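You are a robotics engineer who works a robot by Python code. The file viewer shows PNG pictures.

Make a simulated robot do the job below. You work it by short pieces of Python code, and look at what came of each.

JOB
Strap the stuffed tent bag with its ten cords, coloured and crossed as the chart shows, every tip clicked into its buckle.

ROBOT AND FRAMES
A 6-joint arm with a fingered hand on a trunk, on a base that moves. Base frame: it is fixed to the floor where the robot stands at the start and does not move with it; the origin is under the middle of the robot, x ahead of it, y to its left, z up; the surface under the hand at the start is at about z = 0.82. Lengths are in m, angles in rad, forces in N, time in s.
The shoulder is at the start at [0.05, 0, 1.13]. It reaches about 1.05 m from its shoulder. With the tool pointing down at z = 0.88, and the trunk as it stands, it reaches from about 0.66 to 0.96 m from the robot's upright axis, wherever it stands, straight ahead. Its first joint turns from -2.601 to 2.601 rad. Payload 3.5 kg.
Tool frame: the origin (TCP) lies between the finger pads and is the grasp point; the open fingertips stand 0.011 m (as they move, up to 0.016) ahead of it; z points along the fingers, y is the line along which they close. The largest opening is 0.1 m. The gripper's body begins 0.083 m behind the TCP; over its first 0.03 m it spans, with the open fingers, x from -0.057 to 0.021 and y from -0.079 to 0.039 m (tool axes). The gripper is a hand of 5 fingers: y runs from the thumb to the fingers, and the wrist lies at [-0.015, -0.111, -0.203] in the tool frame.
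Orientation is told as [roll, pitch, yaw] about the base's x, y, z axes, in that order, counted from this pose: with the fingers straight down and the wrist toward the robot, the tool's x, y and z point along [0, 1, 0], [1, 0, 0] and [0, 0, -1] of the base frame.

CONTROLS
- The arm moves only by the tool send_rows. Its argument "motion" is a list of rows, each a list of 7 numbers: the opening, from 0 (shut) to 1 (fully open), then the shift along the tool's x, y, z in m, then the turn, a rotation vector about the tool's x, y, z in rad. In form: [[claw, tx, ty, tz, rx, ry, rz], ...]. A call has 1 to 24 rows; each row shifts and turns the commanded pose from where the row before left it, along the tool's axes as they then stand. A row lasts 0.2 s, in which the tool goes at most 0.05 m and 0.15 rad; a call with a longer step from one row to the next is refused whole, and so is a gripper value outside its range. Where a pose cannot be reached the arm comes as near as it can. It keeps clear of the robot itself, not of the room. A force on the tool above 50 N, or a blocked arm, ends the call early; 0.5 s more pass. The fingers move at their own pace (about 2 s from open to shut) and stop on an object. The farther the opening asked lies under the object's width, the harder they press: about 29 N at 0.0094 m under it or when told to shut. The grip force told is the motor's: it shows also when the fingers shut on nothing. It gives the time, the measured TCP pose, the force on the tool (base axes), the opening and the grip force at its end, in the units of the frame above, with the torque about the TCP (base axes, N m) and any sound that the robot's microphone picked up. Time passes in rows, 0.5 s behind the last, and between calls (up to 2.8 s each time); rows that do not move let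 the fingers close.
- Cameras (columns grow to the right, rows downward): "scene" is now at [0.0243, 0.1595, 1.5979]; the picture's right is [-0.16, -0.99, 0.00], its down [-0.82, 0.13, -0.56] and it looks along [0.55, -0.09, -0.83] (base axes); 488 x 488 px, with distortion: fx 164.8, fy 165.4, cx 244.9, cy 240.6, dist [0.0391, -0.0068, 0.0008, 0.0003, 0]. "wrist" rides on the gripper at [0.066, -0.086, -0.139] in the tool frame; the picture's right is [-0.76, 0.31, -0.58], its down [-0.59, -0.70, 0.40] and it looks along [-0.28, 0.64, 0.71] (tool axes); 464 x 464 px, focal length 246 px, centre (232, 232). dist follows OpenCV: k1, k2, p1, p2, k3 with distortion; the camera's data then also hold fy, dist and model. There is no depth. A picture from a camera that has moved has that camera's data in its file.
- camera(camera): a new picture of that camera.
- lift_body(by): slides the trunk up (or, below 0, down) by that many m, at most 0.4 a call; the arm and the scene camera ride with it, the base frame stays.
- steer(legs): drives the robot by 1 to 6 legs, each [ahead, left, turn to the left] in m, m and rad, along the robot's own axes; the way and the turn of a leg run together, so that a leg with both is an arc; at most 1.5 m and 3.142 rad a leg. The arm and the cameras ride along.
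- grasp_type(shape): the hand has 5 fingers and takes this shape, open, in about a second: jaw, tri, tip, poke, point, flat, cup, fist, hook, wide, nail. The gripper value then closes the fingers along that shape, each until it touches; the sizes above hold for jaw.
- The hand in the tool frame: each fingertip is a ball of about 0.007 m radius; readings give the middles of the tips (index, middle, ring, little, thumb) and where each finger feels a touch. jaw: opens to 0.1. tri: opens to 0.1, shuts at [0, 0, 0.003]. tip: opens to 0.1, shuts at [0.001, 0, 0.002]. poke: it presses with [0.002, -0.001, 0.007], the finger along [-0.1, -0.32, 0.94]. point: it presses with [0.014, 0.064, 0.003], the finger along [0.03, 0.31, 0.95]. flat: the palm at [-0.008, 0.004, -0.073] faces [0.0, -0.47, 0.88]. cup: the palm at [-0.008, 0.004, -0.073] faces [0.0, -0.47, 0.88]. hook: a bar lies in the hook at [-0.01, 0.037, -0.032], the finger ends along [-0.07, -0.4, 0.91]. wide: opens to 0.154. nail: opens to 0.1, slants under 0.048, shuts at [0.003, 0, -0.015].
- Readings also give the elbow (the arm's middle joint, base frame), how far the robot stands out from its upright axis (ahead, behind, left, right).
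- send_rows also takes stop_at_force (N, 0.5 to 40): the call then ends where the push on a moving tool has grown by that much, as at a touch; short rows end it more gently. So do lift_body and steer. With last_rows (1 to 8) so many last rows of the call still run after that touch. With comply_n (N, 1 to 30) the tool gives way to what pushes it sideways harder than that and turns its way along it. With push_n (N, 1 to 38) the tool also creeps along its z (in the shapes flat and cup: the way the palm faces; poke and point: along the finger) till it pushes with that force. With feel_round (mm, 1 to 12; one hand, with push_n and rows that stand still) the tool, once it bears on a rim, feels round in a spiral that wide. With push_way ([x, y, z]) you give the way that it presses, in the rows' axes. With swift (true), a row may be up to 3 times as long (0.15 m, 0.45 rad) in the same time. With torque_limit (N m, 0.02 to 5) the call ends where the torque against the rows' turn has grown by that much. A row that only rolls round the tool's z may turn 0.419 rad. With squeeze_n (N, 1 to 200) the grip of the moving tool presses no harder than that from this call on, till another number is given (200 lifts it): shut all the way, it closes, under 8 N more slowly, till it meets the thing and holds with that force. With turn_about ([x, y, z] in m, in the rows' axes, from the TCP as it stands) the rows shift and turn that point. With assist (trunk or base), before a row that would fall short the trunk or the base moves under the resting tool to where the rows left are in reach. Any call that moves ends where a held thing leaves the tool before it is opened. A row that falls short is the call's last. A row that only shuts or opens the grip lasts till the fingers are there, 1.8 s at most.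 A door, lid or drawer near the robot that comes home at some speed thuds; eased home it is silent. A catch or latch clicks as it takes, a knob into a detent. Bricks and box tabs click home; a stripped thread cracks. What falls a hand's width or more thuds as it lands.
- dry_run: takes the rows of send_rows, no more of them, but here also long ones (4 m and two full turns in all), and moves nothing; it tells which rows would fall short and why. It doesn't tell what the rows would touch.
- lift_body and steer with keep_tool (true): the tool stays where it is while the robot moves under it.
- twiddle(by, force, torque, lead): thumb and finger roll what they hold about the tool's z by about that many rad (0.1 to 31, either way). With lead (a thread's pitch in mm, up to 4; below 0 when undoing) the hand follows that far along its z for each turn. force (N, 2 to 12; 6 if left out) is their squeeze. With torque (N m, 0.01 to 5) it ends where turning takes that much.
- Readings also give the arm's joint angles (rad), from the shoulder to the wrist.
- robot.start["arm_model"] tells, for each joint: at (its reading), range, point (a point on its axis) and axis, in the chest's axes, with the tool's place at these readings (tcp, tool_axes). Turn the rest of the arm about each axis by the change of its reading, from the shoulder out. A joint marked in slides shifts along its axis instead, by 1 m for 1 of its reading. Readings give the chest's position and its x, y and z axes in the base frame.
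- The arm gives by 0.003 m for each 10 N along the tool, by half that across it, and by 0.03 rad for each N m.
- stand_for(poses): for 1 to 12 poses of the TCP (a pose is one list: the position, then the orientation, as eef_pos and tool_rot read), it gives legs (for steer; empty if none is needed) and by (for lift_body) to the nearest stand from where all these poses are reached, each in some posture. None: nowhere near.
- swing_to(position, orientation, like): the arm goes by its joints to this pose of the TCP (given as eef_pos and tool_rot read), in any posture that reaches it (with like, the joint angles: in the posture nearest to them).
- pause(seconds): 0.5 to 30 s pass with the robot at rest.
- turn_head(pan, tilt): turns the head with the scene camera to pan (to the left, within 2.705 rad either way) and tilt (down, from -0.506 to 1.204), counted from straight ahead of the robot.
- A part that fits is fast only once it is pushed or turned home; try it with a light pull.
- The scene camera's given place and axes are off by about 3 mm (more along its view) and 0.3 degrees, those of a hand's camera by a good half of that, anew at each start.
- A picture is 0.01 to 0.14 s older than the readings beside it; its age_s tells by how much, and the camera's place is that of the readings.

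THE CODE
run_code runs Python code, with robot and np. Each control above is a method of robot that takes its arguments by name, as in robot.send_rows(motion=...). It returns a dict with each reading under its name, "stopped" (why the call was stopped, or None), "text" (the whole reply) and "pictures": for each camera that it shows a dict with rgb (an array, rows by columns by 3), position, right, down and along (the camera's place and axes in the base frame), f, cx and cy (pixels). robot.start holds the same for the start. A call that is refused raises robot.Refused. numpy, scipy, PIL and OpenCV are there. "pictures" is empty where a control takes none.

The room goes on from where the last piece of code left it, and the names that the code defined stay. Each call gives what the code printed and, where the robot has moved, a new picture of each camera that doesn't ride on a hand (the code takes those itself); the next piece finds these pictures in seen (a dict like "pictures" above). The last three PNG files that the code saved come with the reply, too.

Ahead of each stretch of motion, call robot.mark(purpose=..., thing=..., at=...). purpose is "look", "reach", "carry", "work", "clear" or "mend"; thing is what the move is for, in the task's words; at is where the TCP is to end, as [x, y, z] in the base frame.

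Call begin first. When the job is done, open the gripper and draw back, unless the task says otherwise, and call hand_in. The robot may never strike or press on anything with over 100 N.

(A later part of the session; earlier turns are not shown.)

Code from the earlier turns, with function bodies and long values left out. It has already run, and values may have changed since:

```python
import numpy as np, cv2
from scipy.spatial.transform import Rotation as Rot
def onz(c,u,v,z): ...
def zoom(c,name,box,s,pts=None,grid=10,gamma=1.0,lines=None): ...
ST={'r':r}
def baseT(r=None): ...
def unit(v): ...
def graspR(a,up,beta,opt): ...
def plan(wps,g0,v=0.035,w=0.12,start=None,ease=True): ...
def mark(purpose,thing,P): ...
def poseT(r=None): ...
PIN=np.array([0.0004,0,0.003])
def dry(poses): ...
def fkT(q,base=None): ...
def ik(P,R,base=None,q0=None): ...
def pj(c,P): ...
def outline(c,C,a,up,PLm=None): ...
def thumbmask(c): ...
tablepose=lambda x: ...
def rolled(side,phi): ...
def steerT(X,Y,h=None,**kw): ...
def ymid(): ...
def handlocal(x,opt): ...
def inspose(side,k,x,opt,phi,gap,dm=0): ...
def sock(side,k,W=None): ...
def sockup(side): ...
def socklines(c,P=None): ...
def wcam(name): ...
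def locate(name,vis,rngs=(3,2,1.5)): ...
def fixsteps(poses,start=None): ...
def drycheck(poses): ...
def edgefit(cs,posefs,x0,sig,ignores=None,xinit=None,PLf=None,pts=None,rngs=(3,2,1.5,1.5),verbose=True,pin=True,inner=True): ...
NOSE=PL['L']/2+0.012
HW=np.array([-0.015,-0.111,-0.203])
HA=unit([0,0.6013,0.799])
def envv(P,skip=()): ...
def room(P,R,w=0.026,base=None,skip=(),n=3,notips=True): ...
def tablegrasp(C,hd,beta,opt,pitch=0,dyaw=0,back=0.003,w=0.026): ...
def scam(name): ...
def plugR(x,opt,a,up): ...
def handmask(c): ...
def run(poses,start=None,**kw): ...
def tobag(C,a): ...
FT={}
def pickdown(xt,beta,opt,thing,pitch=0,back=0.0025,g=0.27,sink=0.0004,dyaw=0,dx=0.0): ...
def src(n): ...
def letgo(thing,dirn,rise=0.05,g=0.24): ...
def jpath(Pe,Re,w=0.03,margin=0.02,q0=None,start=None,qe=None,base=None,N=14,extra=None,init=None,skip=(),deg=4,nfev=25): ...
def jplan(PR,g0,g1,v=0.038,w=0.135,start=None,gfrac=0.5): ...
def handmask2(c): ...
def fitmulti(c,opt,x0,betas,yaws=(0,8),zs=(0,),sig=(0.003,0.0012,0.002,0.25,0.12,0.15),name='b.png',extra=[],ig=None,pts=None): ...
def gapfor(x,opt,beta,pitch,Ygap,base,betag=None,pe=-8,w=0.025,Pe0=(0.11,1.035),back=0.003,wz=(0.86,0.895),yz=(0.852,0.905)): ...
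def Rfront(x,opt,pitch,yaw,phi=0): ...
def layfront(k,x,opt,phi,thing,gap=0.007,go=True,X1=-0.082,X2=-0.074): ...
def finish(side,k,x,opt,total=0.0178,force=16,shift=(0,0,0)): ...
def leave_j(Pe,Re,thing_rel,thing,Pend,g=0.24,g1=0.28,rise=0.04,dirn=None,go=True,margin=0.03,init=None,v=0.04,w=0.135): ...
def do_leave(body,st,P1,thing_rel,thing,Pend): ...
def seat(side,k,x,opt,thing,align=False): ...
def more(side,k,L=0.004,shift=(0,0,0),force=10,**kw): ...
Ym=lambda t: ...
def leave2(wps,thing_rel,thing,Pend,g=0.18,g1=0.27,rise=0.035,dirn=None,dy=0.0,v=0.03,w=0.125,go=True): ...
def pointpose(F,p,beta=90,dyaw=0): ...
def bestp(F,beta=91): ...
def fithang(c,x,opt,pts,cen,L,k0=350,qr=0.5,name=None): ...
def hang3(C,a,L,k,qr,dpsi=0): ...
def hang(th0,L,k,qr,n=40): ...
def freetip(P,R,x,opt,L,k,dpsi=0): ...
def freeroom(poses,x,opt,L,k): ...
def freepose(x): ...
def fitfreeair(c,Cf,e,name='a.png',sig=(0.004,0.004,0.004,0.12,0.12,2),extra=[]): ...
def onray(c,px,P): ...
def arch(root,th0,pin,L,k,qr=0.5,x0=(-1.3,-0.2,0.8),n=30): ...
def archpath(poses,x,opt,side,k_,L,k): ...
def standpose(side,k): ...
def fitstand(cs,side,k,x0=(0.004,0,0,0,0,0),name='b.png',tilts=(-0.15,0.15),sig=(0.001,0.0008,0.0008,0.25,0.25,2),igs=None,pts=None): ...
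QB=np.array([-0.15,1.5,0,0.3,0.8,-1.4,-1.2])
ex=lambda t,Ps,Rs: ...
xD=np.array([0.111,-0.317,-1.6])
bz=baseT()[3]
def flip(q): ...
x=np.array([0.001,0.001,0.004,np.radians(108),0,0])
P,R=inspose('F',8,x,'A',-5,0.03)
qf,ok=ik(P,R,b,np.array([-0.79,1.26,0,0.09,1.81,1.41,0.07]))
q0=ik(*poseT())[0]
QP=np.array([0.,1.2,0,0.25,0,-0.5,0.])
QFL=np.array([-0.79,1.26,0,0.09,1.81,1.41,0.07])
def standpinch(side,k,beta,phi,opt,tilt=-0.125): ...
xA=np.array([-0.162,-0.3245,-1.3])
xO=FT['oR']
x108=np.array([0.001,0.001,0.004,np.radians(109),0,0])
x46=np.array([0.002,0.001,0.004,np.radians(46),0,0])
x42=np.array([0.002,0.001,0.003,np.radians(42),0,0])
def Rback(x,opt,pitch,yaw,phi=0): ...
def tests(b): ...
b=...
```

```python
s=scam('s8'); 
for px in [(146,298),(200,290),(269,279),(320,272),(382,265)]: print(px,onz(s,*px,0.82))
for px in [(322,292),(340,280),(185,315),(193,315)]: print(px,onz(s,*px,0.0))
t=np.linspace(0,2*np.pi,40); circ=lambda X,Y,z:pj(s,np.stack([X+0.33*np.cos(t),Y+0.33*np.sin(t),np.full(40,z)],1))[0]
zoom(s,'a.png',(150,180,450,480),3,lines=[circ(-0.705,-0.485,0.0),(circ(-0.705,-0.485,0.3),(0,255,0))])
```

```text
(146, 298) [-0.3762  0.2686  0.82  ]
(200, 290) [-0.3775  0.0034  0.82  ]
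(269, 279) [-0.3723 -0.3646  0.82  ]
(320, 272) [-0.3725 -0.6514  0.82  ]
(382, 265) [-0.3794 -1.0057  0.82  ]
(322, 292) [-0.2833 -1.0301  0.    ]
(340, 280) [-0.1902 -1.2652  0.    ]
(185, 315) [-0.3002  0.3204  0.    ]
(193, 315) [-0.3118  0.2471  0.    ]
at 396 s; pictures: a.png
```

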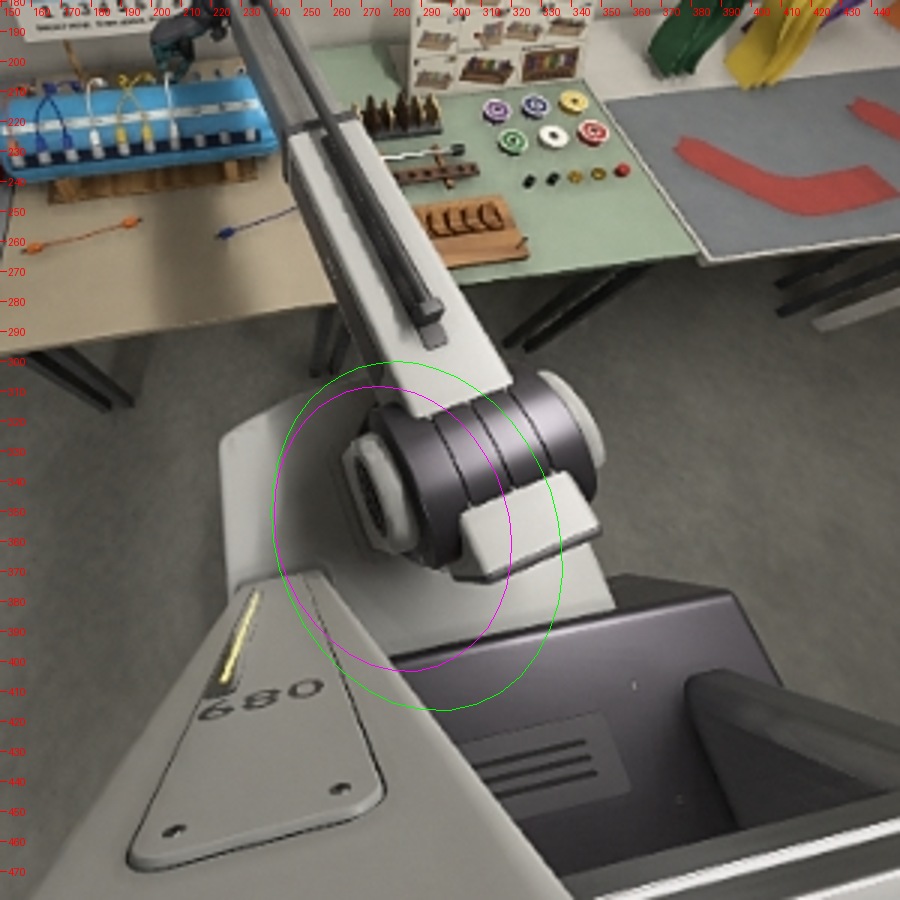

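```python
r=letgo('white cord, back tip in buckle 7',[0.05,0,1],rise=0.07,g=0.25)
P0,Rc=poseT(); print([room(P0+[0,dy,0],Rc,0.025,(baseT()[0],baseT()[1]+dy,0.015,bz),n=2,notips=False) for dy in (0,-0.05,-0.1,-0.14)])
mark('reach','blue cord behind the bag',P0+[-0.008,-0.138,0]); r=steerT(-0.705,-0.485)
c=wcam('d0'); zoom(c,'a.png',(0,0,464,464),2,lines=socklines(c))
```

```text
room [((0.005, 'thumb', 'plugB7'), 0), ((0.013, 'thumb', 'plugB7'), 1), ((0.031, 'thumb', 'cord7'), 2)]
rows 4 bad [] slide 0.266 0.268 J6 -1.43 -1.38 J5 0.78 0.79 J7 -1.22 -1.17
t 399.9 P [ 0.0745 -0.0705  1.0534] z [-0.12  0.17 -0.98] y [0.22 0.96 0.14] F(T) [ 0.9 -0.2 -0.4] w 0.0238 gf 0.1 q [-0.16, 1.61, 0.0, 0.27, 0.78, -1.43, -1.17]
[[(0.038, 'thumb', 'cord7'), (0.043, 'thumb', 'plugB7')], [(0.052, 'index', 'cord7'), (0.052, 'curl', 'chart')], [(0.052, 'curl', 'chart'), (0.053, 'knuckle', 'chart')], [(0.052, 'curl', 'chart'), (0.053, 'knuckle', 'chart')]]
t 401.6 P [ 0.0666 -0.2074  1.0538] z [-0.12  0.17 -0.98] y [0.23 0.96 0.14] F(T) [-0.7  0.1 -0.2] w 0.0238 gf 0.0 q [-0.16, 1.61, 0.0, 0.27, 0.78, -1.43, -1.17]
base (np.float64(-0.7077312391665298), np.float64(-0.4828933040618892), 0.01200000000000001, 1.2074)
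d0 camTCP [ 0.0659 -0.2068  1.0524] minus reading [-0.0007  0.0006 -0.0014] [-0.0006  0.0022 -0.0002]
at 402 s; pictures: scene, a.png
```

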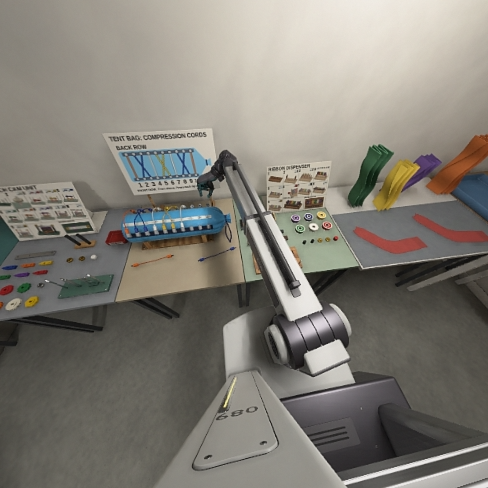

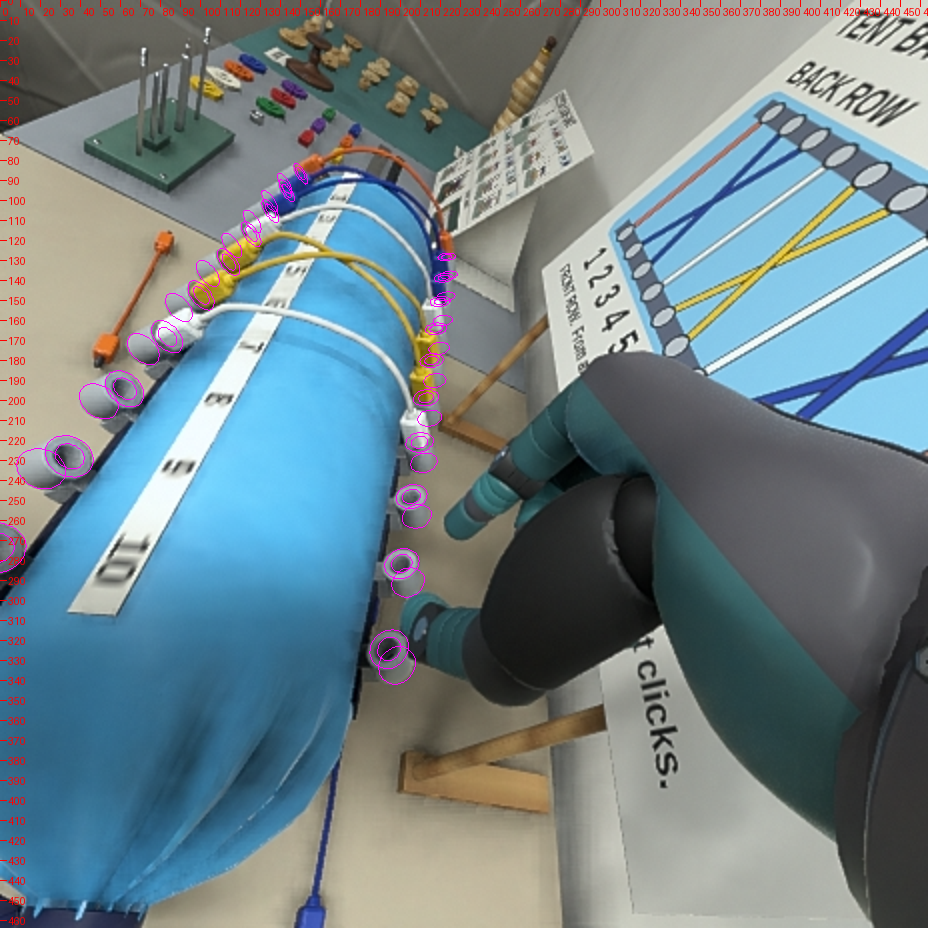

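```python
c=locate('d0',['B8','B9','B10','F8','F9'])
for px in [(155,457),(157,447),(162,410),(166,388)]: print(px,onz(c,*px,0.8264 if px[1]>445 else 0.822))
print(poseT()[0]); 
xD=np.array([0.111,-0.317,-1.6])
for beta,pitch in ((104,-6),(106,-4),(108,-3),(110,-2)):
    P,R=tablegrasp(xD[:2],xD[2],beta,'A',pitch,0,w=0.024)
    print(beta,pitch,[room(P+[0,dy,h],R,0.025,n=1)[0] for h,dy in ((0,0),(0.02,0),(0.045,0),(0.08,0),(0.08,-0.01),(0.12,-0.01))])
```

```text
locate [ 0.0007 -0.0002  0.0011  0.0003 -0.0012  0.0006] n 263 med 0.2
(155, 457) [ 0.108  -0.2999  0.8264]
(157, 447) [ 0.1082 -0.2916  0.8264]
(162, 410) [ 0.107  -0.2571  0.822 ]
(166, 388) [ 0.1067 -0.2338  0.822 ]
[ 0.0667 -0.2069  1.0537]
104 -6 [(0.012, 'camera', 'bag'), (0.026, 'camera', 'bag'), (0.046, 'camera', 'bag'), (0.036, 'knuckle', 'chart'), (0.043, 'knuckle', 'chart'), (0.038, 'index4', 'chart')]
106 -4 [(0.013, 'camera', 'bag'), (0.026, 'camera', 'bag'), (0.046, 'camera', 'bag'), (0.039, 'knuckle', 'chart'), (0.047, 'knuckle', 'chart'), (0.04, 'index4', 'chart')]
108 -3 [(0.016, 'camera', 'bag'), (0.028, 'camera', 'bag'), (0.045, 'thumb4', 'neck'), (0.042, 'knuckle', 'chart'), (0.049, 'knuckle', 'chart'), (0.042, 'index4', 'chart')]
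110 -2 [(0.02, 'camera', 'bag'), (0.031, 'camera', 'bag'), (0.045, 'thumb4', 'neck'), (0.045, 'knuckle', 'chart'), (0.052, 'thumb3', 'neck'), (0.044, 'index4', 'chart')]
at 402 s; pictures: none, as the robot has not moved
```

```python
xD=edgefit(c,tablepose,[0.108,-0.303,-1.55],[0.004,0.006,0.08],None)
zoom(c,'a.png',(120,400,190,464),12,pts=ST['E'][0],lines=outline(c,*tablepose(xD)),gamma=0.7)
for beta,pitch in ((106,-6),(108,-5),(110,-4),(112,-4),(114,-3),(116,-2)):
  for dyaw in (0,5):
    P,R=tablegrasp(xD[:2],xD[2],beta,'A',pitch,dyaw,w=0.024)
    print(beta,pitch,dyaw,room(P,R,0.025,n=3))
```

```text
efit [ 0.1082 -0.3017 -1.5356] +- [0.0003 0.0059 0.0603] cost 4.6 n 19
106 -6 0 [(0.008, 'camera', 'bag'), (0.025, 'curl', 'table'), (0.031, 'stalk', 'bag')]
106 -6 5 [(0.012, 'camera', 'bag'), (0.025, 'curl', 'table'), (0.031, 'index3', 'table')]
108 -5 0 [(0.011, 'camera', 'bag'), (0.023, 'curl', 'table'), (0.031, 'thumb3', 'table')]
108 -5 5 [(0.016, 'camera', 'bag'), (0.023, 'curl', 'table'), (0.031, 'thumb3', 'table')]
110 -4 0 [(0.014, 'camera', 'bag'), (0.021, 'curl', 'table'), (0.029, 'thumb3', 'table')]
110 -4 5 [(0.02, 'camera', 'bag'), (0.021, 'curl', 'table'), (0.029, 'thumb3', 'table')]
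112 -4 0 [(0.019, 'curl', 'table'), (0.019, 'camera', 'bag'), (0.029, 'thumb3', 'table')]
112 -4 5 [(0.019, 'curl', 'table'), (0.025, 'camera', 'bag'), (0.029, 'thumb3', 'table')]
114 -3 0 [(0.017, 'curl', 'table'), (0.023, 'camera', 'bag'), (0.028, 'thumb3', 'table')]
114 -3 5 [(0.017, 'curl', 'table'), (0.028, 'thumb3', 'table'), (0.029, 'camera', 'bag')]
116 -2 0 [(0.015, 'curl', 'table'), (0.026, 'thumb3', 'table'), (0.027, 'camera', 'bag')]
116 -2 5 [(0.015, 'curl', 'table'), (0.026, 'thumb3', 'table'), (0.03, 'index3', 'table')]
at 402 s; pictures: a.png
```

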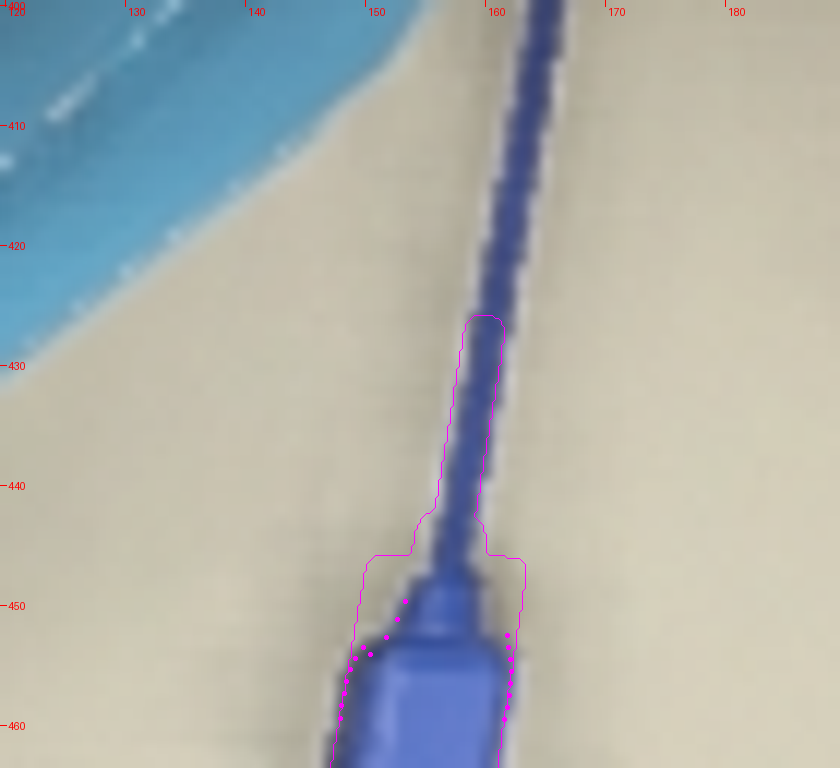

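```python
xD=edgefit(c,tablepose,[0.1083,-0.308,-1.55],[0.004,0.003,0.05],None)
Pg,Rg=tablegrasp(xD[:2],xD[2],110,'A',-4,0,w=0.025); print(room(Pg,Rg,0.025))
Pe=Pg+[0,-0.003,0.045]
PR=jpath(Pe,Rg,w=0.025,margin=0.03,qe=np.array([-0.1,1.31,0,0.21,0.27,-0.7,0.1]),N=16)
poses=jplan(PR,0.25,0.25,v=0.034,w=0.125)
for P,R,g in poses: print(P.round(3),R[:,2].round(2),room(P,R,0.025,n=2))
drycheck(poses)
```

```text
efit [ 0.1084 -0.3079 -1.5446] +- [0.0003 0.0003 0.0365] cost 0.9 n 13
[(0.018, 'camera', 'bag'), (0.021, 'curl', 'table'), (0.029, 'thumb3', 'table')]
[ 0.068 -0.216  1.048] [-0.13  0.17 -0.98] [(0.05, 'thumb', 'bag'), (0.056, 'knuckle', 'chart')]
[ 0.07  -0.232  1.038] [-0.14  0.17 -0.98] [(0.042, 'thumb', 'bag'), (0.049, 'knuckle', 'chart')]
[ 0.072 -0.247  1.026] [-0.15  0.17 -0.97] [(0.036, 'thumb', 'bag'), (0.042, 'knuckle', 'chart')]
[ 0.074 -0.261  1.014] [-0.16  0.17 -0.97] [(0.032, 'thumb', 'bag'), (0.036, 'knuckle', 'chart')]
[ 0.076 -0.273  1.   ] [-0.17  0.18 -0.97] [(0.03, 'thumb', 'bag'), (0.031, 'knuckle', 'chart')]
[ 0.079 -0.284  0.984] [-0.17  0.2  -0.96] [(0.03, 'thumb', 'bag'), (0.03, 'knuckle', 'chart')]
[ 0.082 -0.292  0.967] [-0.17  0.22 -0.96] [(0.031, 'thumb', 'bag'), (0.034, 'index', 'bag')]
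[ 0.087 -0.298  0.949] [-0.16  0.25 -0.96] [(0.032, 'thumb', 'bag'), (0.033, 'knuckle', 'chart')]
[ 0.093 -0.302  0.929] [-0.14  0.27 -0.95] [(0.032, 'knuckle', 'chart'), (0.034, 'thumb', 'bag')]
[ 0.099 -0.305  0.907] [-0.12  0.3  -0.95] [(0.036, 'thumb', 'bag'), (0.039, 'thumb2', 'bag')]
[ 0.105 -0.308  0.889] [-0.09  0.33 -0.94] [(0.041, 'thumb', 'bag'), (0.041, 'thumb2', 'bag')]
[ 0.109 -0.309  0.878] [-0.07  0.34 -0.94] [(0.044, 'thumb4', 'neck'), (0.044, 'thumb2', 'bag')]
rows 12 bad [] slide 0.206 0.263 J6 -1.4 -0.77 J5 0.31 0.77 J7 -1.12 0.07
every row is in reach
at 402 s; pictures: scene
```

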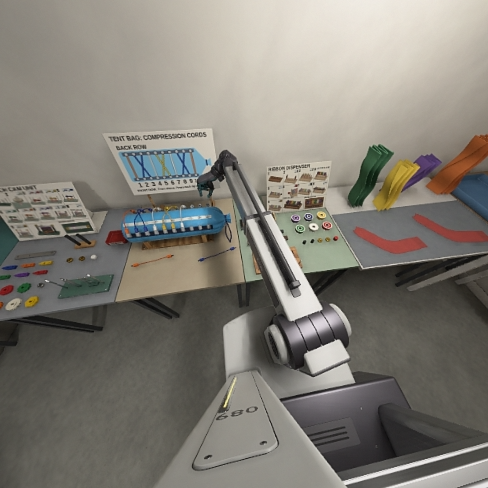

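```python
mark('reach','blue cord behind the bag',Pg); r=run(poses)
c=wcam('d1'); zoom(c,'a.png',(0,0,464,464),2,lines=socklines(c)+outline(c,*tablepose(xD)))
xD2=edgefit(c,tablepose,xD,[0.004,0.004,0.1],thumbmask(c))
uv,_=pj(c,tablepose(xD2)[0]);u,v=np.round(uv[0]).astype(int); zoom(c,'b.png',(u-36,v-36,u+36,v+36),12,pts=ST['E'][0],lines=outline(c,*tablepose(xD2)),gamma=0.7)
```

```text
t 404.4 P [ 0.1069 -0.3082  0.8798] z [-0.08  0.34 -0.94] y [ 1.    0.03 -0.07] F(T) [-0.6 -0.2 -0.6] w 0.0238 gf 0.1 q [-0.11, 1.37, 0.0, 0.21, 0.32, -0.78, 0.06]
d1 camTCP [ 0.109  -0.3074  0.8799] minus reading [0.0021 0.0008 0.0001] [ 0.0002 -0.0029 -0.0036]
efit [ 0.1089 -0.3062 -1.5442] +- [0.0003 0.0005 0.0506] cost 0.2 n 10
at 404 s; pictures: scene, a.png, b.png
```

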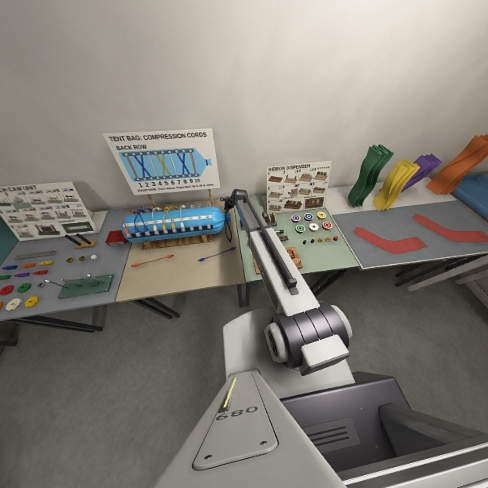

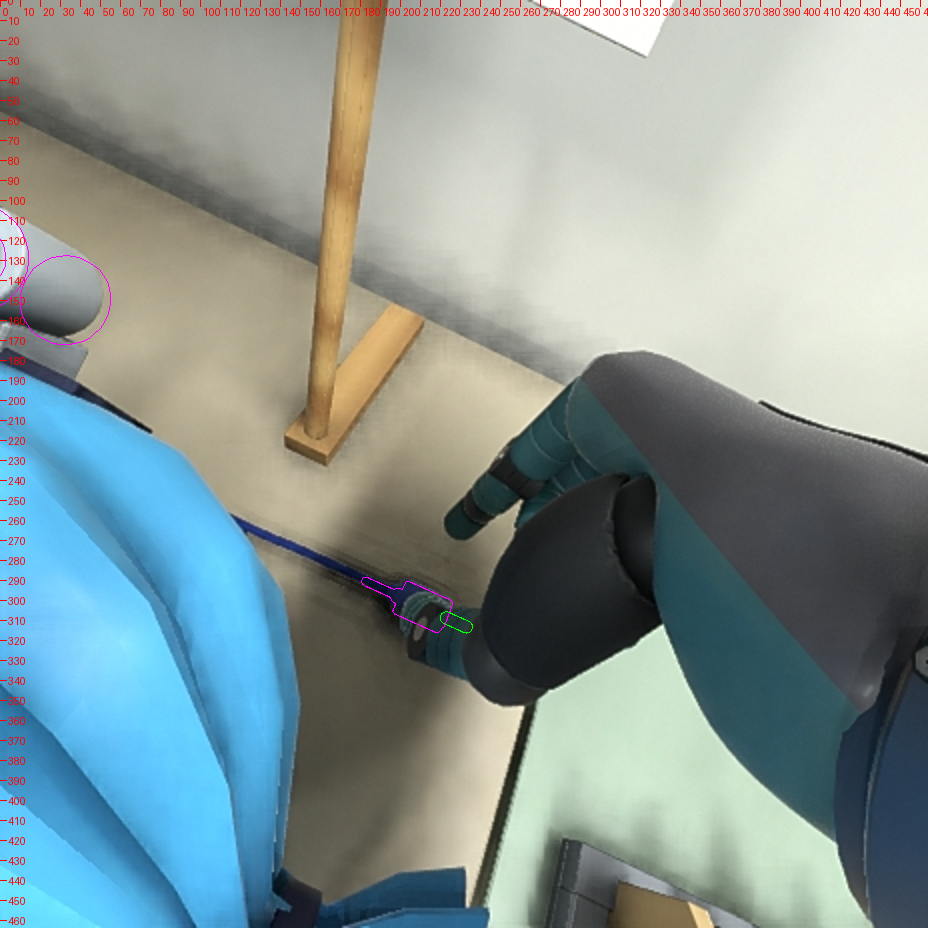

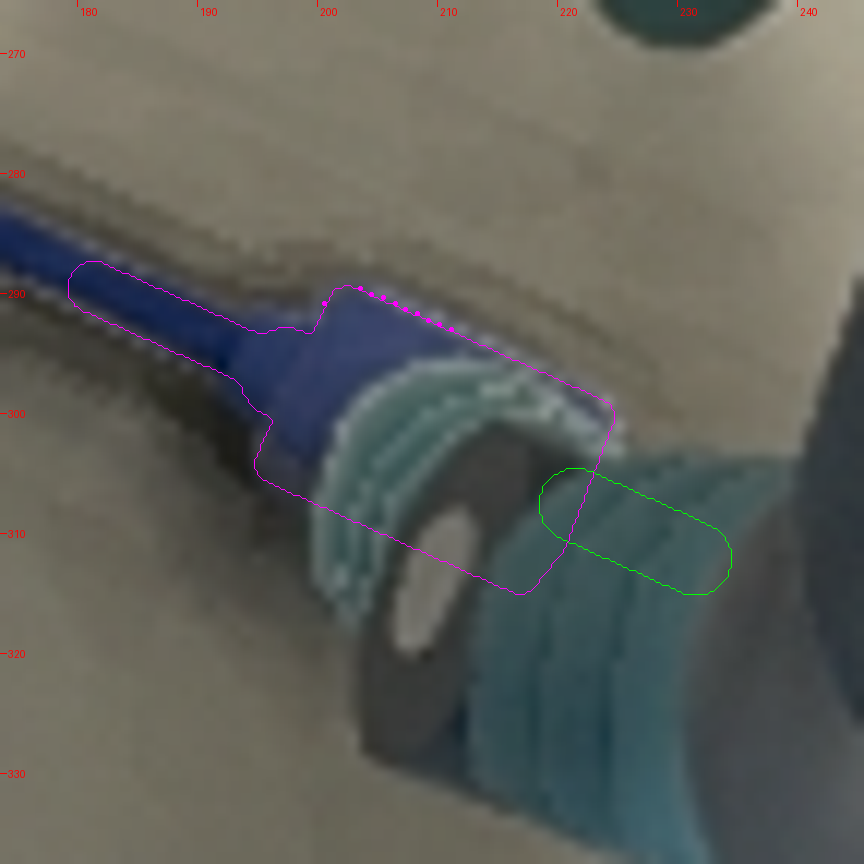

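```python
A_,B_=onz(c,117,259,0.822),onz(c,180,289,0.8255); print(A_,B_,np.arctan2(*(B_-A_)[[1,0]]))
xD2[2]=-1.55
Pg,Rg=tablegrasp(xD2[:2],xD2[2],110,'A',-3,0,back=0.003,w=0.025); print(room(Pg,Rg,0.025))
Cl=pickdown(xD2,110,'A','blue cord behind the bag',-3,back=0.003,g=0.25,sink=0.0005)
c=wcam('d2'); Pc,Rcc=c['tool']; Cl=Rcc.T@(tablepose(xD2)[0]-Pc); print('by camera',Cl)
XH=fitmulti(c,'A',[Cl[0],ymid(c) if False else Cl[1],Cl[2],np.radians(110),0,0],(105,110,115),yaws=(-6,0,6),ig=handmask(c))
print(XH[:3],np.degrees(XH[3:]))
```

```text
[ 0.1092 -0.2145  0.822 ] [ 0.1083 -0.2775  0.8255] -1.5847844493122776
[(0.015, 'camera', 'bag'), (0.021, 'curl', 'table'), (0.029, 'thumb3', 'table')]
rows 16 bad [] slide 0.21 0.219 J6 -0.76 -0.68 J5 0.32 0.33 J7 0.05 0.07
  >> touch: [[-0.0049, 0.0243, 0.0103], -, -, -, -]
  >> stopped in row 14: the force on the tool changed by as much as was asked; the commanded pose now lies on the row's line, as far along as the tool got
t 407.8 P [ 0.1075 -0.3067  0.8324] z [-0.05  0.34 -0.94] y [ 1.    0.02 -0.05] F(T) [0.2 0.2 0.5] w 0.0236 gf 0.0 q [-0.12, 1.3, 0.0, 0.22, 0.33, -0.69, 0.05]
plug in tool [-0.0016  0.0017  0.0057]
  >> mean force: [-0.39, -0.18, 2.35]
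  >> touch: [[0.0012, 0.0086, 0.003], -, -, -, [-0.0001, -0.0051, 0.003]]
t 410.6 P [ 0.1079 -0.3071  0.832 ] z [-0.06  0.34 -0.94] y [ 1.    0.02 -0.05] F(T) [-1.  -0.4  2.6] w 0.0086 gf 20.0 q [-0.12, 1.3, 0.0, 0.22, 0.33, -0.69, 0.05]
[[0.0005, 0.0129, 0.0032], [-0.0081, -0.0149, -0.0489], [-0.0235, -0.0192, -0.0552], [-0.0314, -0.0168, -0.063], [-0.0001, -0.0088, 0.0022]]
d2 camTCP [ 0.1077 -0.3058  0.831 ] minus reading [-0.0002  0.0014 -0.001 ] [ 0.001  -0.001  -0.0011]
by camera [-0.002   0.0014  0.0041]
   -8.8 [-0.0028  0.0017  0.0035] [118.   -1.7  -0.6] nose [-0.0235  0.001  -0.0075]
   -8.4 [-0.0021  0.0014  0.0031] [110.7   2.6   1.3] nose [-0.0241  0.0025 -0.0052]
   -8.3 [-0.0023  0.0015  0.0032] [112.5   1.6   0.4] nose [-0.024   0.0022 -0.0057]
   -8.3 [-0.0023  0.0015  0.0032] [112.9   1.3   0.4] nose [-0.024  0.002 -0.006]
efit [-0.0022  0.0016  0.0031  1.9498  0.0343  0.0892] +- [0.0007 0.0008 0.001  0.1225 0.0724 0.1002] cost 2.8 n 28
[-0.0022  0.0016  0.0031] [111.7152   1.9679   5.1134]
at 411 s; pictures: scene, b.png
```

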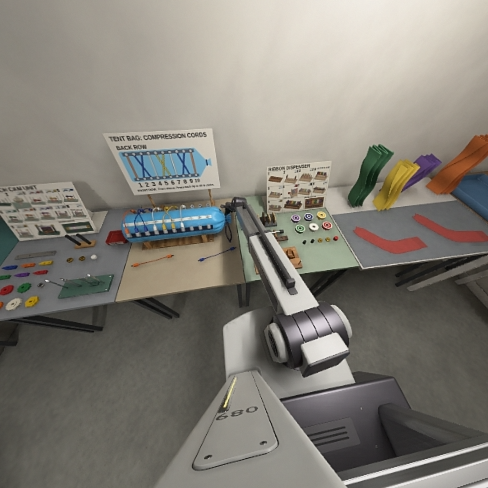

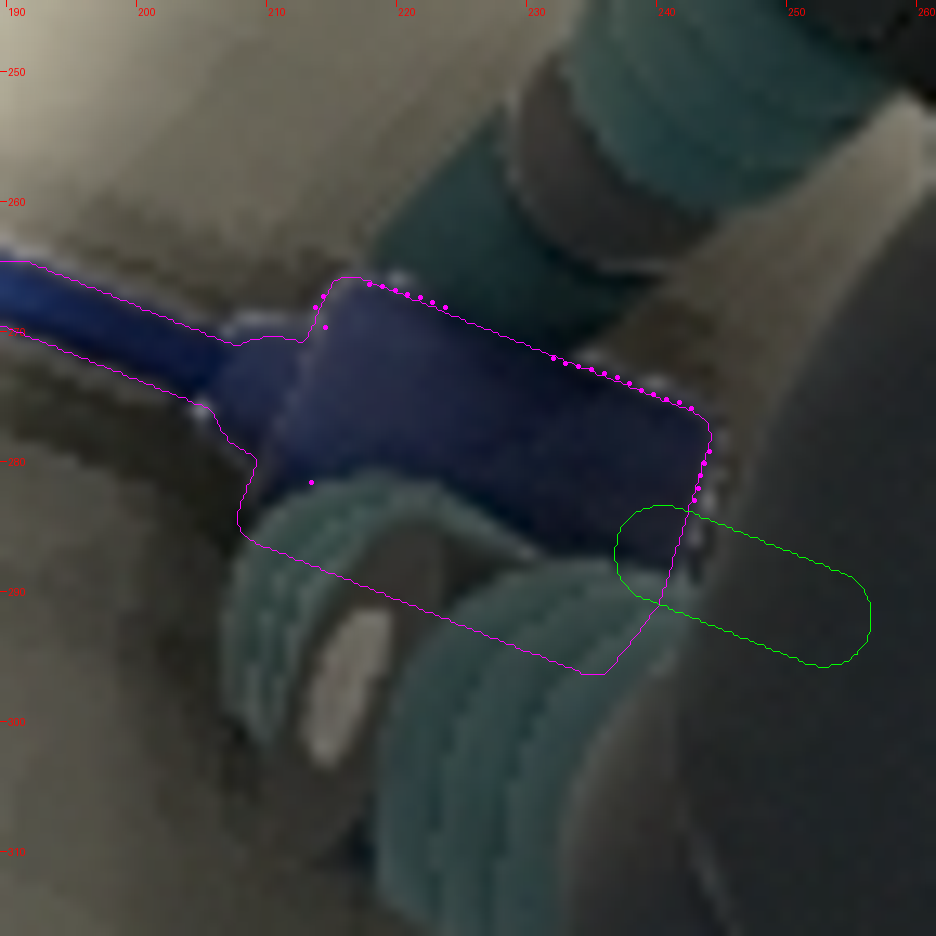

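```python
XH=np.array([-0.0021,0.0015,0.0033,np.radians(111.5),np.radians(1.5),np.radians(2)])
from scipy.optimize import minimize
def arch3(N0,t0,pin,L,k,qr=0.5,n=20,x0=None):
    """N0 neck point, t0 cord direction leaving it, pin: pin end. returns centreline, plug axis, force on pin (in plug weights)"""
    ds=L/n; ln=np.r_[np.full(n,ds)]; ln[-1]+=0.039; ln[-1]-=ds/2; ln[0]=ds
    def geo(v):
        th,ps=v[:n],v[n:]; T=np.stack([np.cos(th)*np.cos(ps),np.sin(ps),np.sin(th)*np.cos(ps)],1); Q=N0+t0*ds/2+np.r_[np.zeros((1,3)),np.cumsum(T*ln[:,None],0)]; return T,Q
    def E(v):
        T,Q=geo(v); Tt=np.r_[t0[None],T]; ang=np.arccos(np.clip((Tt[1:]*Tt[:-1]).sum(1),-1,1))
        return ((ang**2).sum()/(2*ds*k)+qr*Q[:-1,2].mean()+(Q[-1]-T[-1]*NOSE)[2]-1.5*N0[2])*100
    if x0 is None:
        a0=np.arctan2(t0[2],t0[0]); a1=-1.2 if t0[0]>0 else np.pi+1.2; x0=np.r_[np.linspace(a0,a1,n),np.full(n,0.02)]
    def solve(p,x0): return minimize(E,x0,constraints={'type':'eq','fun':lambda v:(geo(v)[1][-1]-p)*100},method='SLSQP',options=dict(maxiter=400,ftol=1e-11))
    s_=solve(pin,x0); T,Q=geo(s_.x)
    g=np.array([(E(s_.x+1e-5*e)-E(s_.x-1e-5*e))/2e-5 for e in np.eye(2*n)])/100; J=np.array([(geo(s_.x+1e-5*e)[1][-1]-geo(s_.x-1e-5*e)[1][-1])/2e-5 for e in np.eye(2*n)])
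    F=np.linalg.lstsq(J,g,rcond=None)[0]
    return Q,T[-1],F,s_.x
def archrep(P,R,x,opt,side,kk,L,k,x0=None):
    C,a,_=handlocal(x,opt); a=R@a; m,d=sock(side,kk); Q,e,F,v=arch3(P+R@C-a*0.0155,-a,m+d*0.004,L,k,x0=x0); n=sockup(side)
    print(P.round(3),'plug tilt radial %.0f lateral %.0f | force %.2f off-axis %.0f | top %.3f, Y at top %.3f'%(np.degrees(np.arcsin(e@n)),np.degrees(np.arcsin(e[1])),np.linalg.norm(F),np.degrees(np.arccos(-unit(F)@d)),Q[:,2].max(),Q[Q[:,2].argmax(),1])); return v
x88=np.array([0.001,0.001,0.004,np.radians(88),0,0])
for k in (270,350,420):
    print('k',k); archrep(*inspose('F',7,x88,'A',0,-0.012),x88,'A','B',7,0.148,k)
    for gap in (0.007,-0.012): archrep(*inspose('F',8,XH,'A',0,gap),XH,'A','B',9,0.158,k)
```

```text
k 270
[-0.075 -0.069  0.982] plug tilt radial 0 lateral 0 | force 1.89 off-axis 13 | top 1.035, Y at top -0.070
[-0.063 -0.115  0.999] plug tilt radial -13 lateral -25 | force 1.74 off-axis 14 | top 1.047, Y at top -0.119
[-0.074 -0.115  0.983] plug tilt radial -3 lateral -27 | force 1.74 off-axis 16 | top 1.035, Y at top -0.119
k 350
[-0.075 -0.069  0.982] plug tilt radial 0 lateral 0 | force 1.71 off-axis 8 | top 1.035, Y at top -0.070
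[-0.063 -0.115  0.999] plug tilt radial -12 lateral -32 | force 1.58 off-axis 13 | top 1.045, Y at top -0.114
[-0.074 -0.115  0.983] plug tilt radial -1 lateral -35 | force 1.57 off-axis 14 | top 1.032, Y at top -0.112
k 420
[-0.075 -0.069  0.982] plug tilt radial 1 lateral 0 | force 1.62 off-axis 5 | top 1.035, Y at top -0.070
[-0.063 -0.115  0.999] plug tilt radial -9 lateral -40 | force 1.48 off-axis 13 | top 1.042, Y at top -0.109
[-0.074 -0.115  0.983] plug tilt radial 2 lateral -44 | force 1.46 off-axis 14 | top 1.027, Y at top -0.106
at 411 s; pictures: none, as the robot has not moved
```

```python
for k in (270,350,420):
    for gap in (0.007,-0.012): archrep(*inspose('F',8,XH,'A',0,gap),XH,'A','B',8,0.158,k)
    P,R=inspose('F',8,XH,'A',0,-0.012); archrep(P+[0,0.005,0],R,XH,'A','B',8,0.158,k)
pits=np.arange(-30,71,10.); TAB=[]
for p_ in pits:
    a_=np.array([-np.cos(np.radians(p_)),0,-np.sin(np.radians(p_))]); Q,Cf,e=hang3(np.zeros(3),a_,0.158,350,0.5,0)
    TAB.append(np.array([Q[len(Q)//3],Q[2*len(Q)//3],Cf,Cf+e*NOSE])[:,[0,2]])
TAB=np.array(TAB); print(np.c_[pits,TAB[:,3]])
def hangpts(P,R,x,opt):
    C,a,_=handlocal(x,opt); a=R@a; p_=np.degrees(np.arcsin(-a[2])); h=-unit([a[0],a[1],0])
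    T=np.array([[np.interp(p_,pits,TAB[:,i,j]) for j in (0,1)] for i in range(4)]); return P+R@C+T[:,:1]*h+T[:,1:]*[0,0,1]
def hangroom(P,R,x,opt):
    Q=hangpts(P,R,x,opt); Q[:,2]=np.maximum(Q[:,2],0.826); en,D=envv(Q); D[en.index('table')]=1; D=D-[0.002,0.002,0.009,0.003]; i,j=np.unravel_index(D.argmin(),D.shape); return round(float(D[i,j]),3),en[i],j
```

```text
[-0.063 -0.115  0.999] plug tilt radial -16 lateral 0 | force 1.92 off-axis 5 | top 1.052, Y at top -0.116
[-0.074 -0.115  0.983] plug tilt radial -6 lateral 0 | force 1.92 off-axis 10 | top 1.041, Y at top -0.116
[-0.074 -0.11   0.983] plug tilt radial -6 lateral -3 | force 1.92 off-axis 10 | top 1.041, Y at top -0.111
[-0.063 -0.115  0.999] plug tilt radial -16 lateral 0 | force 1.74 off-axis 0 | top 1.052, Y at top -0.116
[-0.074 -0.115  0.983] plug tilt radial -6 lateral 0 | force 1.73 off-axis 5 | top 1.041, Y at top -0.116
[-0.074 -0.11   0.983] plug tilt radial -6 lateral -5 | force 1.73 off-axis 6 | top 1.041, Y at top -0.109
[-0.063 -0.115  0.999] plug tilt radial -16 lateral 0 | force 1.64 off-axis 3 | top 1.052, Y at top -0.116
[-0.074 -0.115  0.983] plug tilt radial -6 lateral 0 | force 1.63 off-axis 2 | top 1.041, Y at top -0.116
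[-0.074 -0.11   0.983] plug tilt radial -5 lateral -11 | force 1.62 off-axis 3 | top 1.041, Y at top -0.104
[[-30.       0.0622  -0.1922]
 [-20.       0.0706  -0.1854]
 [-10.       0.0782  -0.1778]
 [  0.       0.0849  -0.1695]
 [ 10.       0.0907  -0.1607]
 [ 20.       0.0955  -0.1515]
 [ 30.       0.0993  -0.142 ]
 [ 40.       0.1021  -0.1323]
 [ 50.       0.104   -0.1226]
 [ 60.       0.105   -0.1128]
 [ 70.       0.105   -0.1032]]
at 411 s; pictures: none, as the robot has not moved
```

```python
P0,Rc=poseT(); b=baseT()
Rl=Rfront(XH,'A',32,0,-5); m8,d8=sock('B',8); Nf=freetip(np.zeros(3),Rl,XH,'A',0.158,350)[0]; Pl=m8+[0,0,0.028]-Nf; print(Pl)
ql,ok=ik(Pl,Rl,b,np.array([-0.7,1.67,0,0.22,2.14,1.72,-0.41])); print(ql,ok)
P1=np.array([0.110,-0.338,1.03])
def ex(t,Ps,Rs):
    o=[]
    for P,R in zip(Ps,Rs):
        Q=hangpts(P,R,XH,'A'); o.append(Q)
    Q=np.array(o); en,D=envv(Q.reshape(-1,3)); D[en.index('table')]=1; D=D.min(0).reshape(len(Ps),4)-[0.002,0.002,0.009,0.003]
    return np.maximum(0,0.025-D.min(1))*10
PR=jpath(Pl,Rl,w=0.012,margin=0.03,start=(P1,Rc),qe=ql,extra=ex,N=20,deg=5,q0=np.array(ST['r']['joint angles']))
q=None
for P,R in PR:
    q,ok=ik(P,R,b,q); a_=R@handlocal(XH,'A')[1]; print(P.round(3),'pitch %.0f yaw %.0f'%(np.degrees(np.arcsin(-a_[2])),np.degrees(np.arctan2(a_[1],-a_[0]))),q[3:].round(2),room(P,R,0.012,n=1),hangroom(P,R,XH,'A'),hangpts(P,R,XH,'A')[3].round(3))
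```

```text
[-0.0245 -0.1148  1.1433]
[-0.7751  1.6579  0.      0.169   2.1519  1.5128 -0.4574] True
[ 0.11  -0.338  1.03 ] pitch -2 yaw -92 [ 0.19  0.28 -0.97  0.11] [(0.055, 'index2', 'chart')] (0.028, 'bag', np.int64(2)) [ 0.108 -0.255  0.855]
[ 0.111 -0.328  1.033] pitch 4 yaw -91 [ 0.17  0.39 -0.84  0.1 ] [(0.05, 'index', 'chart')] (0.027, 'bag', np.int64(2)) [ 0.112 -0.241  0.864]
[ 0.112 -0.316  1.037] pitch 10 yaw -89 [ 0.15  0.49 -0.72  0.07] [(0.045, 'index', 'chart')] (0.028, 'bag', np.int64(2)) [ 0.115 -0.226  0.872]
[ 0.112 -0.304  1.041] pitch 15 yaw -88 [ 0.14  0.6  -0.6   0.04] [(0.043, 'index', 'chart')] (0.025, 'B10', np.int64(1)) [ 0.117 -0.211  0.881]
[ 0.111 -0.291  1.046] pitch 19 yaw -87 [ 0.13  0.71 -0.47 -0.  ] [(0.044, 'index', 'chart')] (0.028, 'B10', np.int64(1)) [ 0.12  -0.196  0.89 ]
[ 0.11  -0.278  1.051] pitch 24 yaw -85 [ 0.12  0.82 -0.35 -0.05] [(0.047, 'index', 'chart')] (0.033, 'bag', np.int64(2)) [ 0.121 -0.181  0.9  ]
[ 0.109 -0.266  1.057] pitch 28 yaw -83 [ 0.11  0.93 -0.23 -0.09] [(0.051, 'index', 'chart')] (0.03, 'B9', np.int64(2)) [ 0.123 -0.168  0.91 ]
[ 0.106 -0.255  1.063] pitch 32 yaw -81 [ 0.1   1.04 -0.11 -0.14] [(0.055, 'index', 'chart')] (0.025, 'B9', np.int64(2)) [ 0.125 -0.156  0.92 ]
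[ 0.102 -0.244  1.07 ] pitch 35 yaw -77 [ 0.1   1.15  0.01 -0.19] [(0.061, 'index', 'chart')] (0.025, 'B9', np.int64(2)) [ 0.128 -0.145  0.93 ]
[ 0.098 -0.233  1.076] pitch 38 yaw -74 [ 0.09  1.26  0.13 -0.24] [(0.067, 'index', 'chart')] (0.029, 'B9', np.int64(2)) [ 0.13  -0.136  0.939]
[ 0.092 -0.223  1.082] pitch 40 yaw -69 [ 0.09  1.36  0.25 -0.28] [(0.066, 'curl', 'bag')] (0.03, 'B8', np.int64(2)) [ 0.132 -0.127  0.948]
[ 0.084 -0.212  1.089] pitch 42 yaw -64 [ 0.09  1.46  0.37 -0.32] [(0.065, 'curl', 'bag')] (0.032, 'B8', np.int64(2)) [ 0.133 -0.12   0.957]
[ 0.076 -0.201  1.096] pitch 44 yaw -58 [ 0.09  1.55  0.49 -0.36] [(0.067, 'curl', 'bag')] (0.035, 'chart', np.int64(2)) [ 0.134 -0.114  0.965]
[ 0.066 -0.19   1.103] pitch 45 yaw -51 [ 0.09  1.64  0.62 -0.4 ] [(0.071, 'curl', 'bag')] (0.032, 'chart', np.int64(2)) [ 0.133 -0.11   0.973]
[ 0.055 -0.178  1.11 ] pitch 45 yaw -44 [ 0.1   1.72  0.74 -0.43] [(0.077, 'curl', 'bag')] (0.032, 'chart', np.int64(2)) [ 0.132 -0.107  0.981]
[ 0.043 -0.167  1.118] pitch 45 yaw -37 [ 0.1   1.8   0.87 -0.45] [(0.085, 'curl', 'bag')] (0.035, 'chart', np.int64(2)) [ 0.128 -0.106  0.988]
[ 0.03  -0.156  1.126] pitch 44 yaw -29 [ 0.11  1.87  0.99 -0.46] [(0.094, 'curl', 'bag')] (0.039, 'B8', np.int64(3)) [ 0.122 -0.106  0.995]
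[ 0.016 -0.145  1.133] pitch 42 yaw -22 [ 0.12  1.94  1.12 -0.47] [(0.104, 'curl', 'bag')] (0.035, 'B8', np.int64(3)) [ 0.114 -0.108  1.   ]
[ 0.003 -0.135  1.139] pitch 40 yaw -14 [ 0.13  2.01  1.25 -0.48] [(0.112, 'curl', 'cord7')] (0.03, 'B8', np.int64(3)) [ 0.104 -0.111  1.003]
[-0.011 -0.125  1.143] pitch 36 yaw -7 [ 0.15  2.08  1.38 -0.47] [(0.114, 'curl', 'cord7')] (0.025, 'B8', np.int64(3)) [ 0.092 -0.114  1.003]
[-0.024 -0.115  1.143] pitch 32 yaw -0 [ 0.17  2.15  1.51 -0.46] [(0.115, 'thumb', 'cord7')] (0.021, 'B8', np.int64(3)) [ 0.077 -0.116  0.999]
at 411 s; pictures: none, as the robot has not moved
```

```python
P1=np.array([0.105,-0.342,1.125]); R1=Rfront(XH,'A',8,-88,0); print(Rot.from_matrix(Rc.T@R1).as_rotvec())
def ex(t,Ps,Rs):
    Q=np.array([hangpts(P,R,XH,'A') for P,R in zip(Ps,Rs)]); en,D=envv(Q.reshape(-1,3)); D[en.index('table')]=1; D=D.min(0).reshape(len(Ps),4)-[0.002,0.002,0.009,0.003]
    zmin=np.minimum(np.minimum(1.022,0.96+0.3*t),0.999+0.15*(1-t))
    return np.r_[np.maximum(0,np.minimum(0.035,0.02+0.1*np.minimum(t,1-t))-D.min(1))*10,np.maximum(0,zmin-Q[:,3,2])*8]
PR=jpath(Pl,Rl,w=0.012,margin=0.035,start=(P1,R1),qe=ql,extra=ex,N=20,deg=5,q0=np.array(ST['r']['joint angles']))
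wps=[(P0+[0.001,-0.003,0.03],Rc,0),(np.array([0.110,-0.330,0.96]),Rc,0)]+[(P,R,0) for P,R in PR]
poses=fixsteps(plan(wps,0,v=0.026,w=0.11))
q=None
for P,R,g in poses:
    q,ok=ik(P,R,b,q); a_=R@handlocal(XH,'A')[1]; print(P.round(3),'pitch %.0f yaw %.0f'%(np.degrees(np.arcsin(-a_[2])),np.degrees(np.arctan2(a_[1],-a_[0]))),q[3:].round(2),room(P,R,0.012,n=1),hangroom(P,R,XH,'A'),hangpts(P,R,XH,'A')[3].round(3))
print(dry(poses[:24])[:200]); drycheck(poses)
```

```text
[-0.0425  0.1706  0.0596]
[ 0.108 -0.307  0.845] pitch -2 yaw -92 [ 0.21  0.32 -0.7   0.06] [(0.023, 'camera', 'bag')] (0.014, 'cradle', np.int64(2)) [ 0.106 -0.224  0.67 ]
[ 0.109 -0.31   0.87 ] pitch -2 yaw -92 [ 0.21  0.31 -0.73  0.07] [(0.043, 'camera', 'bag')] (0.017, 'cradle', np.int64(2)) [ 0.107 -0.227  0.695]
[ 0.109 -0.316  0.895] pitch -2 yaw -92 [ 0.2   0.31 -0.77  0.08] [(0.05, 'thumb2', 'bag')] (0.022, 'cradle', np.int64(2)) [ 0.107 -0.233  0.72 ]
[ 0.11  -0.322  0.92 ] pitch -2 yaw -92 [ 0.2   0.3  -0.81  0.08] [(0.046, 'knuckle', 'chart')] (0.028, 'cradle', np.int64(2)) [ 0.107 -0.239  0.745]
[ 0.11  -0.328  0.944] pitch -2 yaw -92 [ 0.19  0.3  -0.84  0.09] [(0.047, 'knuckle', 'chart')] (0.033, 'cradle', np.int64(2)) [ 0.108 -0.245  0.77 ]
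[ 0.11  -0.331  0.97 ] pitch -1 yaw -92 [ 0.19  0.3  -0.88  0.09] [(0.047, 'index3', 'chart')] (0.034, 'bag', np.int64(1)) [ 0.108 -0.248  0.795]
[ 0.11  -0.334  0.997] pitch 0 yaw -92 [ 0.19  0.32 -0.91  0.11] [(0.049, 'index2', 'chart')] (0.031, 'bag', np.int64(1)) [ 0.109 -0.249  0.824]
[ 0.109 -0.336  1.027] pitch 2 yaw -91 [ 0.18  0.33 -0.94  0.13] [(0.055, 'index2', 'chart')] (0.029, 'bag', np.int64(2)) [ 0.109 -0.251  0.855]
[ 0.109 -0.339  1.055] pitch 3 yaw -90 [ 0.18  0.35 -0.97  0.15] [(0.063, 'index2', 'chart')] (0.023, 'bag', np.int64(2)) [ 0.11  -0.252  0.885]
[ 0.108 -0.34   1.082] pitch 5 yaw -89 [ 0.18  0.36 -1.    0.17] [(0.071, 'index2', 'chart')] (0.025, 'bag', np.int64(2)) [ 0.11  -0.253  0.913]
[ 0.107 -0.341  1.105] pitch 6 yaw -89 [ 0.18  0.38 -1.02  0.19] [(0.078, 'index2', 'chart')] (0.031, 'bag', np.int64(3)) [ 0.11  -0.253  0.938]
[ 0.105 -0.342  1.123] pitch 8 yaw -88 [ 0.18  0.39 -1.04  0.21] [(0.083, 'index2', 'chart')] (0.035, 'bag', np.int64(3)) [ 0.11  -0.253  0.956]
[ 0.103 -0.337  1.134] pitch 12 yaw -86 [ 0.16  0.43 -0.96  0.23] [(0.086, 'index', 'chart')] (0.034, 'B10', np.int64(3)) [ 0.11  -0.246  0.971]
[ 0.099 -0.329  1.143] pitch 16 yaw -85 [ 0.14  0.49 -0.87  0.25] [(0.089, 'index', 'chart')] (0.032, 'B10', np.int64(3)) [ 0.11  -0.235  0.985]
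[ 0.096 -0.321  1.151] pitch 21 yaw -84 [ 0.13  0.56 -0.77  0.24] [(0.091, 'index', 'chart')] (0.031, 'B10', np.int64(3)) [ 0.108 -0.225  0.997]
[ 0.092 -0.312  1.157] pitch 26 yaw -84 [ 0.11  0.65 -0.67  0.22] [(0.095, 'index', 'chart')] (0.035, 'B10', np.int64(3)) [ 0.105 -0.214  1.008]
[ 0.088 -0.303  1.163] pitch 31 yaw -84 [ 0.09  0.76 -0.56  0.17] [(0.1, 'index', 'chart')] (0.042, 'B10', np.int64(3)) [ 0.1   -0.203  1.019]
[ 0.082 -0.294  1.167] pitch 35 yaw -84 [ 0.08  0.87 -0.44  0.11] [(0.107, 'index', 'chart')] (0.051, 'B10', np.int64(3)) [ 0.096 -0.192  1.027]
[ 0.076 -0.283  1.17 ] pitch 40 yaw -83 [ 0.07  1.01 -0.31  0.03] [(0.114, 'index', 'chart')] (0.057, 'B9', np.int64(3)) [ 0.091 -0.18   1.034]
[ 0.067 -0.27   1.17 ] pitch 44 yaw -81 [ 0.05  1.14 -0.16 -0.05] [(0.122, 'index', 'chart')] (0.059, 'B9', np.int64(3)) [ 0.086 -0.168  1.039]
[ 0.058 -0.255  1.168] pitch 47 yaw -77 [ 0.04  1.52  0.01 -0.38] [(0.132, 'index', 'chart')] (0.061, 'B9', np.int64(3)) [ 0.084 -0.154  1.04 ]
[ 0.047 -0.238  1.165] pitch 49 yaw -71 [ 0.03  1.45  0.19 -0.26] [(0.131, 'curl', 'bag')] (0.063, 'B9', np.int64(3)) [ 0.085 -0.14   1.039]
[ 0.037 -0.222  1.162] pitch 50 yaw -63 [ 0.03  1.58  0.37 -0.34] [(0.124, 'curl', 'bag')] (0.059, 'B8', np.int64(3)) [ 0.088 -0.129  1.038]
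[ 0.028 -0.206  1.16 ] pitch 51 yaw -54 [ 0.04  1.68  0.54 -0.4 ] [(0.123, 'curl', 'bag')] (0.057, 'B8', np.int64(3)) [ 0.093 -0.122  1.036]
[ 0.02  -0.192  1.159] pitch 50 yaw -44 [ 0.05  1.78  0.69 -0.44] [(0.123, 'curl', 'bag')] (0.055, 'B8', np.int64(3)) [ 0.098 -0.119  1.034]
[ 0.013 -0.179  1.158] pitch 48 yaw -36 [ 0.06  1.86  0.84 -0.47] [(0.123, 'curl', 'bag')] (0.053, 'B8', np.int64(3)) [ 0.1   -0.119  1.031]
[ 0.006 -0.167  1.157] pitch 46 yaw -27 [ 0.08  1.93  0.98 -0.49] [(0.125, 'curl', 'bag')] (0.05, 'B8', np.int64(3)) [ 0.101 -0.12   1.027]
[-0.001 -0.155  1.155] pitch 43 yaw -20 [ 0.1   1.99  1.11 -0.5 ] [(0.127, 'curl', 'bag')] (0.045, 'B8', np.int64(3)) [ 0.098 -0.121  1.023]
[-0.008 -0.144  1.153] pitch 40 yaw -13 [ 0.12  2.05  1.24 -0.5 ] [(0.13, 'curl', 'bag')] (0.039, 'B8', np.int64(3)) [ 0.094 -0.121  1.017]
[-0.015 -0.132  1.151] pitch 36 yaw -7 [ 0.14  2.1   1.36 -0.49] [(0.126, 'thumb', 'cord7')] (0.032, 'B8', np.int64(3)) [ 0.087 -0.12   1.011]
[-0.021 -0.121  1.147] pitch 34 yaw -3 [ 0.16  2.14  1.46 -0.47] [(0.119, 'thumb', 'cord7')] (0.025, 'B8', np.int64(3)) [ 0.081 -0.118  1.004]
[-0.024 -0.115  1.143] pitch 32 yaw 0 [ 0.17  2.15  1.51 -0.46] [(0.115, 'thumb', 'cord7')] (0.021, 'B8', np.int64(3)) [ 0.077 -0.116  0.999]
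every row is in reach
fingertips at the last pose, as now bent (base frame): [[0.95, 0.119, 1.164], [0.897, 0.091, 1.163], [0.89, 0.084, 1.15], [0.887, 0.074, 1.144], [0.932, 0.13, 1.159]]
rows 32 bad [] slide 0.035 0.213 J6 -1.04 1.51 J5 0.3 2.15 J7 -0.5 0.25
every row is in reach
at 411 s; pictures: scene
```

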